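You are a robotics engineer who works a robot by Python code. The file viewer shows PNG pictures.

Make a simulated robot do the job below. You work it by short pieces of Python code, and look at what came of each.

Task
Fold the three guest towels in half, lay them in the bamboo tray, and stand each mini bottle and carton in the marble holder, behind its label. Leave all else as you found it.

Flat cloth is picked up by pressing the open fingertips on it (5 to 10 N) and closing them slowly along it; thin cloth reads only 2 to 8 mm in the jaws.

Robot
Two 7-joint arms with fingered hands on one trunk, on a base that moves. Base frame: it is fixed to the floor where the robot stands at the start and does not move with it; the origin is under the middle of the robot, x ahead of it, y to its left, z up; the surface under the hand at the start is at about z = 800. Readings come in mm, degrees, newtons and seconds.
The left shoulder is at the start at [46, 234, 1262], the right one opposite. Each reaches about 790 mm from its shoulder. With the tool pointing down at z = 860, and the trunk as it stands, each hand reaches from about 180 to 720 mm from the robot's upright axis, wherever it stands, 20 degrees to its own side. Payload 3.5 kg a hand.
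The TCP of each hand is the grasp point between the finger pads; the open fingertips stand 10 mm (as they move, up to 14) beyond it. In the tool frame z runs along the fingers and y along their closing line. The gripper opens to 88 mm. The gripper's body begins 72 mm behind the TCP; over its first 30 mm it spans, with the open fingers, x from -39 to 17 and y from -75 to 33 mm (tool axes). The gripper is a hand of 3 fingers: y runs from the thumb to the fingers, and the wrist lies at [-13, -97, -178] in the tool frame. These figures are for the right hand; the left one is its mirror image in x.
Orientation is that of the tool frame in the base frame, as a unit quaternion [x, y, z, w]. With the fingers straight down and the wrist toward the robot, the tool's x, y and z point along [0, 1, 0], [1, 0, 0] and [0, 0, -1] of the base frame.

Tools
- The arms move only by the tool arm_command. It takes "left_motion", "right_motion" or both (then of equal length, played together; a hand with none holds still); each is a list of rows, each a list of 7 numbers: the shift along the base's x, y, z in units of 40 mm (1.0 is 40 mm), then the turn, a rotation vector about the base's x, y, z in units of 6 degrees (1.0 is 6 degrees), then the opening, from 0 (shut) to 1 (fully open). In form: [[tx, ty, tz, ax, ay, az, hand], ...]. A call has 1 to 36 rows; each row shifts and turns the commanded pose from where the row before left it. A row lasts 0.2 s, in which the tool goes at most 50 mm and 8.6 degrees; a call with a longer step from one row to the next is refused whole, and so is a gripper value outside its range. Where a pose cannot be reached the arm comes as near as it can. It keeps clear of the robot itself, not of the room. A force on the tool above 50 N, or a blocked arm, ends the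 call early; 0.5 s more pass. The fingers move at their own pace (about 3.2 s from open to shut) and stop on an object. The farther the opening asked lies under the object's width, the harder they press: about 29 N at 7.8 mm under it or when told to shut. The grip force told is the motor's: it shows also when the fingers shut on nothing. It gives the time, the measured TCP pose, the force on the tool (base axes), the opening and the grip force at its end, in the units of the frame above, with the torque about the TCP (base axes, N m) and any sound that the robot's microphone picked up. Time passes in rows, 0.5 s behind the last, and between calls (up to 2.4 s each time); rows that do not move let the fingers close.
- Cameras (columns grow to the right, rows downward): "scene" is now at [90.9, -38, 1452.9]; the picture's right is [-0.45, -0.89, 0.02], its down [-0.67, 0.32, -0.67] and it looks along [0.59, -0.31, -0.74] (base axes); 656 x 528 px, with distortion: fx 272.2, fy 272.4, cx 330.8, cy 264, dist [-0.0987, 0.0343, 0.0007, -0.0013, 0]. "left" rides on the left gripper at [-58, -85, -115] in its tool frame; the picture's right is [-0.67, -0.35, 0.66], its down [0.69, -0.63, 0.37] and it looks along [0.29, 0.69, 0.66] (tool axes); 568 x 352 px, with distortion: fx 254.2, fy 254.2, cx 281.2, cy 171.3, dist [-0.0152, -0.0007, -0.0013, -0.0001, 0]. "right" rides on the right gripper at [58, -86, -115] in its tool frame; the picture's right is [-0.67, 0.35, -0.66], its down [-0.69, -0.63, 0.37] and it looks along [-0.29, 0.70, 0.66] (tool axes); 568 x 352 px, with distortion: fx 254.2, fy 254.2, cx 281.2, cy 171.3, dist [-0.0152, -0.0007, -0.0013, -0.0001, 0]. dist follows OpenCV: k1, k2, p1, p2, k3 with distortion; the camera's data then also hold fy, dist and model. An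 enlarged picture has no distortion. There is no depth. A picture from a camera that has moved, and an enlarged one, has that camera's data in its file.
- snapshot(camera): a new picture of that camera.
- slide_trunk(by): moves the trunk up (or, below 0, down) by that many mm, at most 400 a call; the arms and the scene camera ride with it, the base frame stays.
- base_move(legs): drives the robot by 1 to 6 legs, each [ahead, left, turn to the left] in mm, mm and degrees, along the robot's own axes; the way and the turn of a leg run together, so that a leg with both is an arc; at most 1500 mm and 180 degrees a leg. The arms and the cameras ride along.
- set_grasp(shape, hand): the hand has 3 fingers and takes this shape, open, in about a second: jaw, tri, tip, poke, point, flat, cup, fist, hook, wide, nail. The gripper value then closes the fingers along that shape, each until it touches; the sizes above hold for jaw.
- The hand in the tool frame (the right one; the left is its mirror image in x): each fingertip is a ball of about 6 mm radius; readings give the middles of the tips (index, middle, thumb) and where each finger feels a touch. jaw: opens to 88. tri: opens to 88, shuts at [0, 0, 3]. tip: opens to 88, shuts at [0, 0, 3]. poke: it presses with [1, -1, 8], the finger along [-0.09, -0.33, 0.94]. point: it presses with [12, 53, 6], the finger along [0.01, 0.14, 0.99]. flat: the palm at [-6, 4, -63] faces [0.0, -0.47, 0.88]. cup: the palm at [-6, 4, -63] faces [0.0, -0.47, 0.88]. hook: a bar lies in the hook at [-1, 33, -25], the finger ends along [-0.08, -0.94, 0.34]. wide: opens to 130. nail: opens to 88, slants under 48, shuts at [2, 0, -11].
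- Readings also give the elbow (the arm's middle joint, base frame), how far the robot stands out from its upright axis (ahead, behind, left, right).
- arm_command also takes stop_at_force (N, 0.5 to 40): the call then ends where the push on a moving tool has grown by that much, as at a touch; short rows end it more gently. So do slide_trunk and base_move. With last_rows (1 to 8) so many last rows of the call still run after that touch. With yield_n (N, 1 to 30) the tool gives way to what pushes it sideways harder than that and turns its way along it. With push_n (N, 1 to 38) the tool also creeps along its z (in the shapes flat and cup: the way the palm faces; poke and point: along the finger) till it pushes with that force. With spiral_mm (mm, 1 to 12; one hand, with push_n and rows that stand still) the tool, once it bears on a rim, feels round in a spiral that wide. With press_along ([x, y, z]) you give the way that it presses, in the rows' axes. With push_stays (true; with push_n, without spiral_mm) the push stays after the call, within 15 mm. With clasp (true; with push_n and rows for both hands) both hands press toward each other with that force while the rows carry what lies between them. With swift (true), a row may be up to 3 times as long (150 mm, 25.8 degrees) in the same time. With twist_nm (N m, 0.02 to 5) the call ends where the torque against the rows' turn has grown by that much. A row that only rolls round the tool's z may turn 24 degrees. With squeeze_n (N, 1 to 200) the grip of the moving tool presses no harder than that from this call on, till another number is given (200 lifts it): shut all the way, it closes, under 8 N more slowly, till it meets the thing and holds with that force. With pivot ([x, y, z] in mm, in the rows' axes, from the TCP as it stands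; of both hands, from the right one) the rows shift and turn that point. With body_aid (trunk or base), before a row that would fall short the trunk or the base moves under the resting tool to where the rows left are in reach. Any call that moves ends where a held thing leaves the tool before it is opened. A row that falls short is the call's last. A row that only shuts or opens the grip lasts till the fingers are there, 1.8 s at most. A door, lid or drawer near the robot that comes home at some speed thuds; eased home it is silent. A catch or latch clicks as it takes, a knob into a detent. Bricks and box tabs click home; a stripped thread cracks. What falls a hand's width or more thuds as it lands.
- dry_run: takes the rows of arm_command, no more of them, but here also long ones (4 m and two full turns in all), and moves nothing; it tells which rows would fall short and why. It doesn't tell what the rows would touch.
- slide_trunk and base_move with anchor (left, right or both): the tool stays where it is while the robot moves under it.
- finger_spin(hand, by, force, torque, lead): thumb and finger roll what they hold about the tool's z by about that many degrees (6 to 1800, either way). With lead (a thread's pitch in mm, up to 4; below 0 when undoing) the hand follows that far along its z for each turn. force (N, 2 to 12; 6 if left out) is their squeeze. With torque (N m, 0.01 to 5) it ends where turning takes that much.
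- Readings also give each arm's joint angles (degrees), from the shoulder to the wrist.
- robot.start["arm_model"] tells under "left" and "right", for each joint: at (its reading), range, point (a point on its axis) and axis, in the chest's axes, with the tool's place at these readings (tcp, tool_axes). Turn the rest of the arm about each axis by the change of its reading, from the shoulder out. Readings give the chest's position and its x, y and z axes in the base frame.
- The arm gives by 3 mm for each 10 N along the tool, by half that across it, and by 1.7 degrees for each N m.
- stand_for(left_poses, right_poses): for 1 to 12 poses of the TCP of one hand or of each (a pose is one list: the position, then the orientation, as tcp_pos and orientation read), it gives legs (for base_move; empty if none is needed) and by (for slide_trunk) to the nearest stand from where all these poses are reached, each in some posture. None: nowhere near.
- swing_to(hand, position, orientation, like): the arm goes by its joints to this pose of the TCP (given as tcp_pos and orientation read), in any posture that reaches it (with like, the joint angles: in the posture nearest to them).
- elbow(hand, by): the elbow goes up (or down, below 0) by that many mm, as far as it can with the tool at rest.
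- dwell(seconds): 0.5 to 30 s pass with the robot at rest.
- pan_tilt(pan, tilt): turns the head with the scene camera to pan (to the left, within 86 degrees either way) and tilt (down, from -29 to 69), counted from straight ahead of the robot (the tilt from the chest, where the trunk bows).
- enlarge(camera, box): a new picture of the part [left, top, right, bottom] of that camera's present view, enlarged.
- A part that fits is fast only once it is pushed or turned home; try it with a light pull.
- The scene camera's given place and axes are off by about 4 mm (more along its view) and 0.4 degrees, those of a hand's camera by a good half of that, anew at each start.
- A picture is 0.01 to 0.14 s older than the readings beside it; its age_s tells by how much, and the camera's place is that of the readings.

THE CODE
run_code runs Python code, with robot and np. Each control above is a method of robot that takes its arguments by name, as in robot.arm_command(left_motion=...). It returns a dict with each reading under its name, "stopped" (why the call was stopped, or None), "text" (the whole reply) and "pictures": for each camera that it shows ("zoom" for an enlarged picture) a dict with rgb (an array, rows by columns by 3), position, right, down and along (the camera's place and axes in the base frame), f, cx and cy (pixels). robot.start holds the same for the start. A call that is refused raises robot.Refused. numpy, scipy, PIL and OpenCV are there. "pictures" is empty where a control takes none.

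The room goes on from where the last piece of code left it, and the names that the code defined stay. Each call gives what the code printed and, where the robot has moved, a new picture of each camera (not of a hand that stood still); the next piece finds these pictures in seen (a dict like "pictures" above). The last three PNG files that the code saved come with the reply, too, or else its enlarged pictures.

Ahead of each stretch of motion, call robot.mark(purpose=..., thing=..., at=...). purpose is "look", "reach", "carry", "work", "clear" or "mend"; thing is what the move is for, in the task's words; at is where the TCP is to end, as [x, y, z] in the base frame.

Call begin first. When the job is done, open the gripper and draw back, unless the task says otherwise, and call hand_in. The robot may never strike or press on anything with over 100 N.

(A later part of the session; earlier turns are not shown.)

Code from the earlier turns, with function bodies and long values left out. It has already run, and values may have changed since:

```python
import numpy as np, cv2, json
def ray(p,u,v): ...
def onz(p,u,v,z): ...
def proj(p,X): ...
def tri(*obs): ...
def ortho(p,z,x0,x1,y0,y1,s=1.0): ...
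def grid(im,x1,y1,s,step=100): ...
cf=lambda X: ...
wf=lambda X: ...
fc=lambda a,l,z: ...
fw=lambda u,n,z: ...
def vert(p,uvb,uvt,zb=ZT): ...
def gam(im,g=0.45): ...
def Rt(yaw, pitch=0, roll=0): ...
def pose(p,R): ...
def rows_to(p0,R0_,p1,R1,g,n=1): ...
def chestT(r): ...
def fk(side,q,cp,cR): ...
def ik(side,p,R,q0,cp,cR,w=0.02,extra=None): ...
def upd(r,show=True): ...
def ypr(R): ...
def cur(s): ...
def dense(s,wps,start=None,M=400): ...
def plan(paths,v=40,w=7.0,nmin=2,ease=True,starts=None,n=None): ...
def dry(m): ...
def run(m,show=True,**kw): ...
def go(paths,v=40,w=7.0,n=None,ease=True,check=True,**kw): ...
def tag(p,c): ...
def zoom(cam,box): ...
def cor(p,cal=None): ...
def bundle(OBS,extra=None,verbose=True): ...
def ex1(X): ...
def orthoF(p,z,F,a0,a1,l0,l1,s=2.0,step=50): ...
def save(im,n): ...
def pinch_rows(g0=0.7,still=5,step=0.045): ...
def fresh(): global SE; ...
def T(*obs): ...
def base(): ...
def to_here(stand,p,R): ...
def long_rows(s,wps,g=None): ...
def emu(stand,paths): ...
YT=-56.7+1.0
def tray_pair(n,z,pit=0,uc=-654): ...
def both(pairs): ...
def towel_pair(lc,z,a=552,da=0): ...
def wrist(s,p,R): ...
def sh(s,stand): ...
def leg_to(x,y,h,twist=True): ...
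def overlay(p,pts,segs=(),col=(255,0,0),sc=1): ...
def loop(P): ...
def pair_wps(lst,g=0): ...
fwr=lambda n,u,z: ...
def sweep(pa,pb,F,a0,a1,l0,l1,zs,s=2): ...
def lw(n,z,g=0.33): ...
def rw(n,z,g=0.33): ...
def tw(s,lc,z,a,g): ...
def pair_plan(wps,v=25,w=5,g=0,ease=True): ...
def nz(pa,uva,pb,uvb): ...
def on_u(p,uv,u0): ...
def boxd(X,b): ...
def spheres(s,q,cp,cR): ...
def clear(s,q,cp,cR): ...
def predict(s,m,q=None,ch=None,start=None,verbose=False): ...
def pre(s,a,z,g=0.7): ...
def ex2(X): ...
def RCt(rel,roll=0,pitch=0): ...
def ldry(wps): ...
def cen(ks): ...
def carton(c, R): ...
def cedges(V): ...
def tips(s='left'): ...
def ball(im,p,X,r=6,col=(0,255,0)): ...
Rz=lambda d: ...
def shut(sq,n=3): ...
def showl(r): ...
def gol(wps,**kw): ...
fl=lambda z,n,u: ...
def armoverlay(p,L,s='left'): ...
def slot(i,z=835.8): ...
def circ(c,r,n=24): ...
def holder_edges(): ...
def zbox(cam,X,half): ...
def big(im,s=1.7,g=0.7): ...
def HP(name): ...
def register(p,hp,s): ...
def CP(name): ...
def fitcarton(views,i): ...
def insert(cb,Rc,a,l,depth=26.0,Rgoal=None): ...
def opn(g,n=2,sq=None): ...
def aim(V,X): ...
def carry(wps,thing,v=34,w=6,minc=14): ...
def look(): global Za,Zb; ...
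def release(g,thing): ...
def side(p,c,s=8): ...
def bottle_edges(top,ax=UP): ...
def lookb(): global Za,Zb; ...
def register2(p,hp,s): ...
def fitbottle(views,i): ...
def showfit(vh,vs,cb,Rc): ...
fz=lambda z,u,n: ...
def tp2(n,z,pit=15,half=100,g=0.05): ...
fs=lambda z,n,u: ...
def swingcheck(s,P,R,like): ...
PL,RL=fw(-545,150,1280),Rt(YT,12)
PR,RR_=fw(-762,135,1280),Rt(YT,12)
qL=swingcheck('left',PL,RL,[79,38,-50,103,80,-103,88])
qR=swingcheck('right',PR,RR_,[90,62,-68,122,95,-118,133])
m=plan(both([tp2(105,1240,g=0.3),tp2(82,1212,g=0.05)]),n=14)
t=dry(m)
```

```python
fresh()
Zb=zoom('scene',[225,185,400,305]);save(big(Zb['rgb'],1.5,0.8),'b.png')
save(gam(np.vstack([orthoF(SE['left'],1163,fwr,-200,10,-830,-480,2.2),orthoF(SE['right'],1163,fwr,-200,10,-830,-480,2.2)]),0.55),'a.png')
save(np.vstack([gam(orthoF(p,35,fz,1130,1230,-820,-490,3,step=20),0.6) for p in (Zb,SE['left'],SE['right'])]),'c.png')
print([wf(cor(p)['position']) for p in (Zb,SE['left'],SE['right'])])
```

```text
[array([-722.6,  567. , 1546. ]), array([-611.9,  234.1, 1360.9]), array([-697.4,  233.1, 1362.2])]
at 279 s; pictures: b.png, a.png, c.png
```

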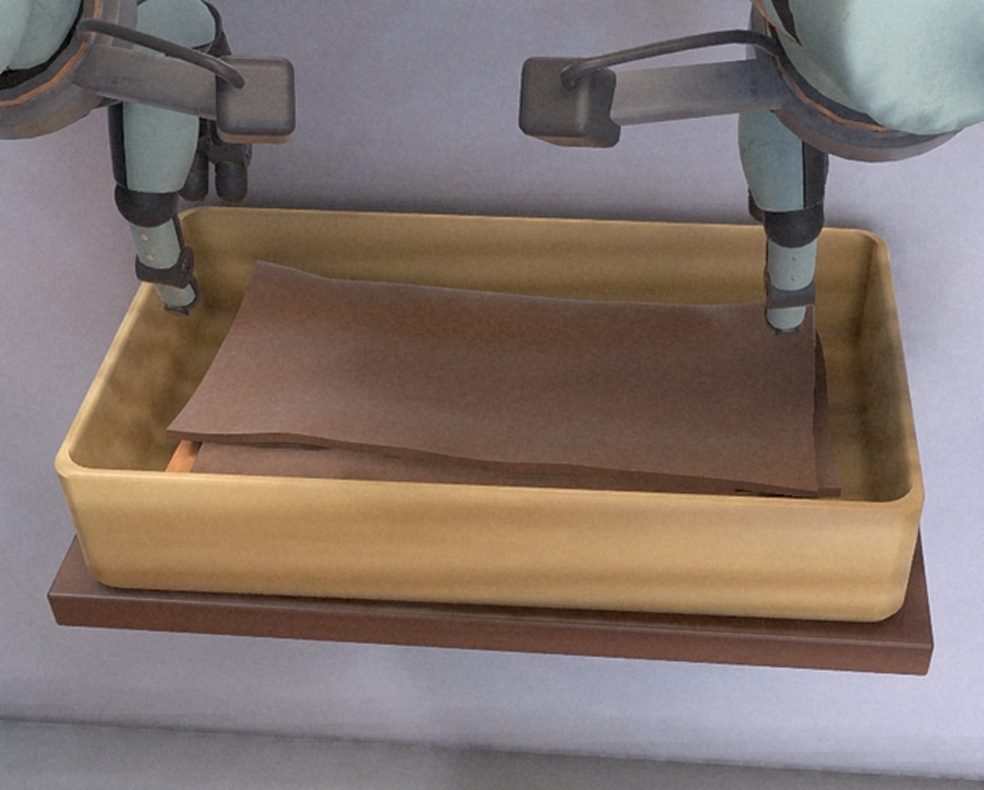

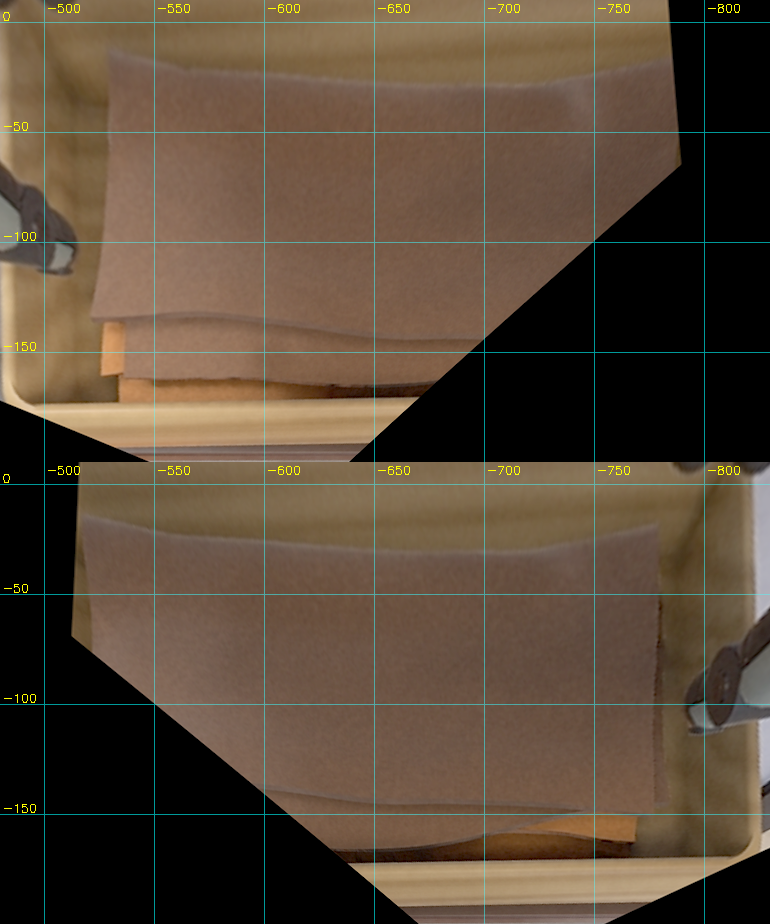

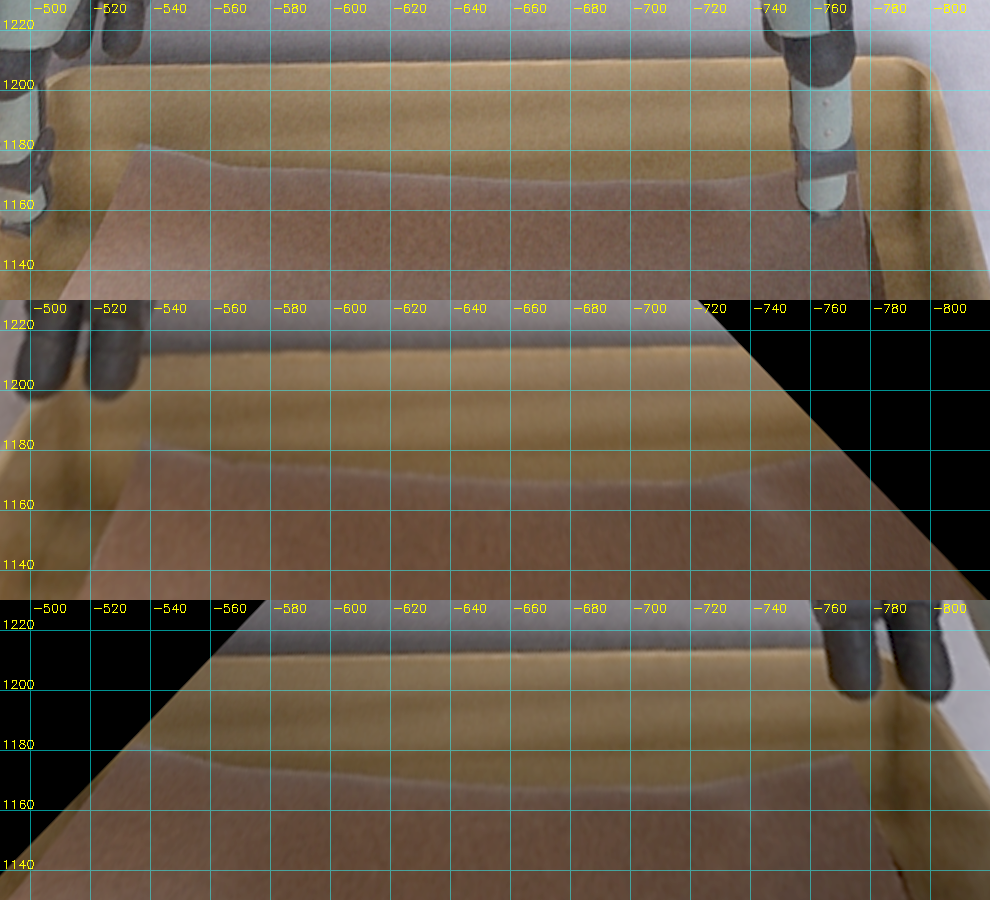

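```python
Zl=zoom('left',[310,235,430,330]);save(big(Zl['rgb'],2,0.55),'a.png')
Zr=zoom('right',[130,240,250,325]);save(big(Zr['rgb'],2,0.55),'b.png')
X,e=T((Zb,167/1.5,431/1.5),(SE['left'],345,278));print('top left corner',wf(X),e)
```

```text
top left corner [-524.8  137.1 1170.7] [0.7, 0.7]
at 279 s; pictures: a.png, b.png
```

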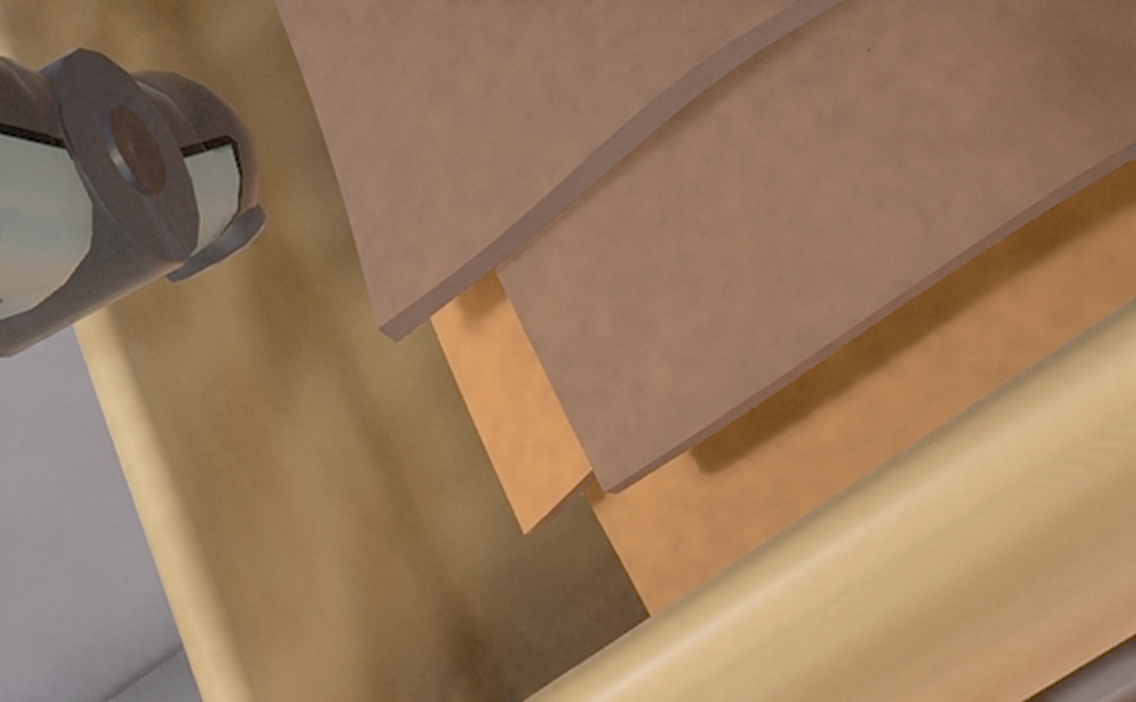

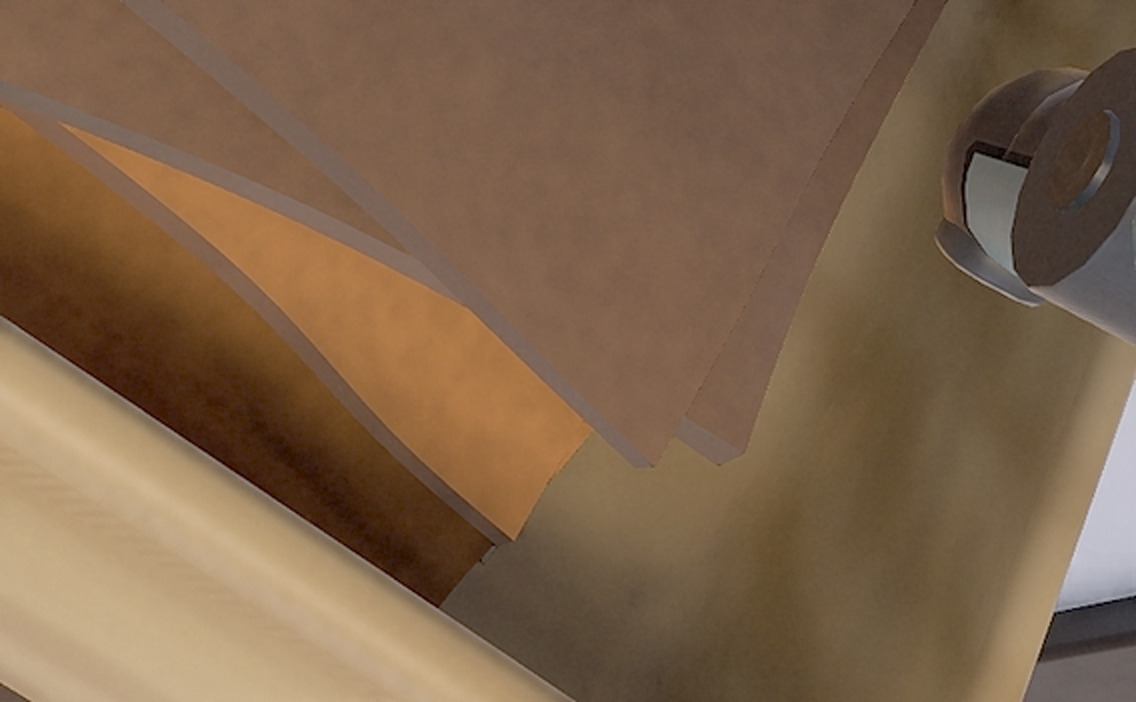

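```python
endL,endR=fw(-440,290,1275),fw(-860,195,1280)
m=plan({'left':[(endL,Rt(-48),1.0)],'right':[(endR,Rt(YT),1.0)]},v=22)
t=dry(m);print(t.split('\n')[0][:300])
for s in ('left','right'):
    q,o=predict(s,m);print(s,min(x[0] for x in o),q)
if t.startswith('every'):
    robot.mark(purpose='clear',thing='bamboo tray',at=list(map(float,endL)))
    r=run(m)
    Zb=zoom('scene',[225,185,400,305]);save(Zb['rgb'],'a.png')
    Zc=zoom('scene',[65,310,205,425]);save(Zc['rgb'],'b.png')
```

```text
every row is in reach
left (116, 'body', 'tray') [  72.9   68.5  -42.7  125.9  108.1 -110.6   98.4]
right (117, 'body', 'tray') [  86.3   85.6  -60.   132.6  112.  -108.8  117.6]
t 282.0 stopped: None
  left [471.0, -372.7, 1275.9] ypr [-48.1  -0.1   0.3] F [0.4, -0.9, 0.6] gap 78.5 grip 0.1 elbow [508.0, -36.0, 1362.0] q [73.1, 68.7, -42.5, 125.9, 108.8, -111.2, 98.5]
  right [172.3, -683.2, 1280.3] ypr [-55.7  -0.    0.3] F [-1.2, 1.7, -2.1] gap 77.9 grip 0.2 elbow [-157.0, -721.0, 1425.0] q [87.1, 85.6, -60.5, 132.6, 112.2, -108.6, 117.6]
    left joints allow a turn about the tool's z of : [100.0, -100.0]
    right joints allow a turn about the tool's z of : [40.0, -110.0]
at 283 s; pictures: scene, right, left, a.png, b.png
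```

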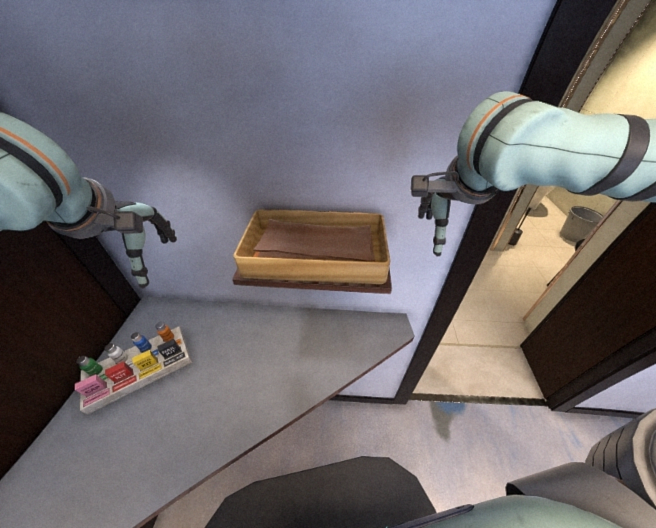

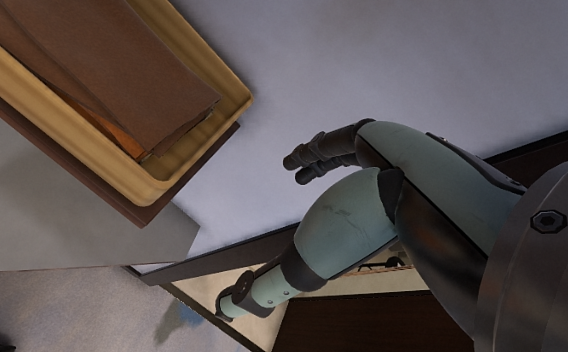

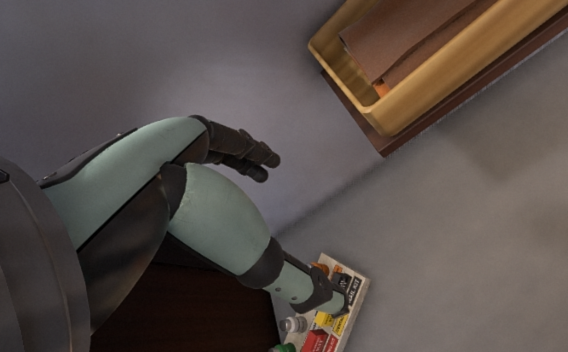

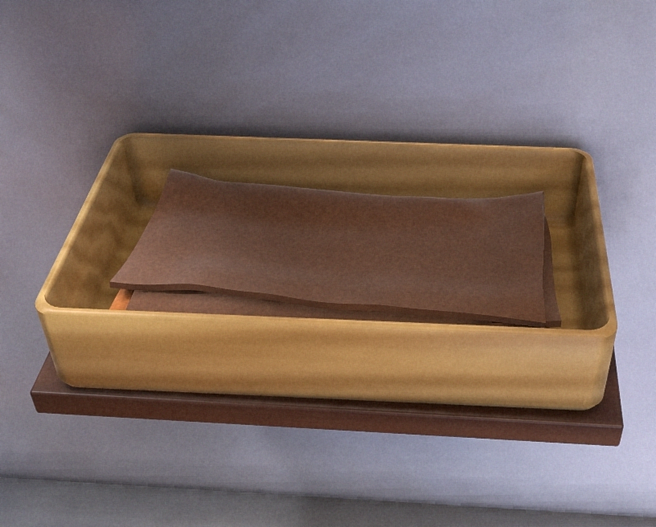

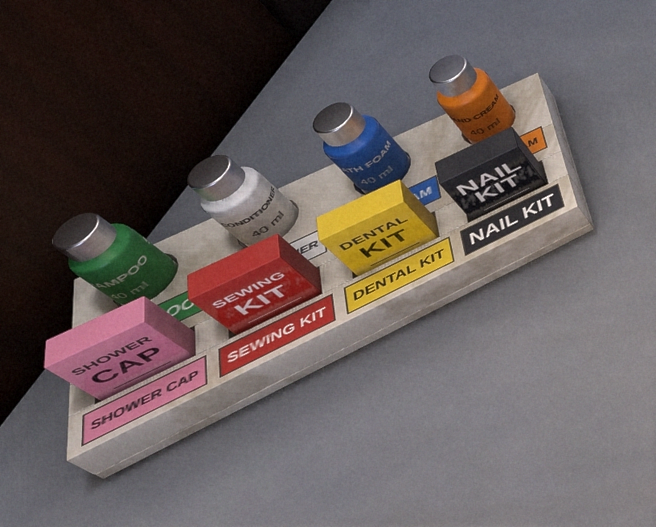

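Request:
hand_in()

```text
Handed in.
```

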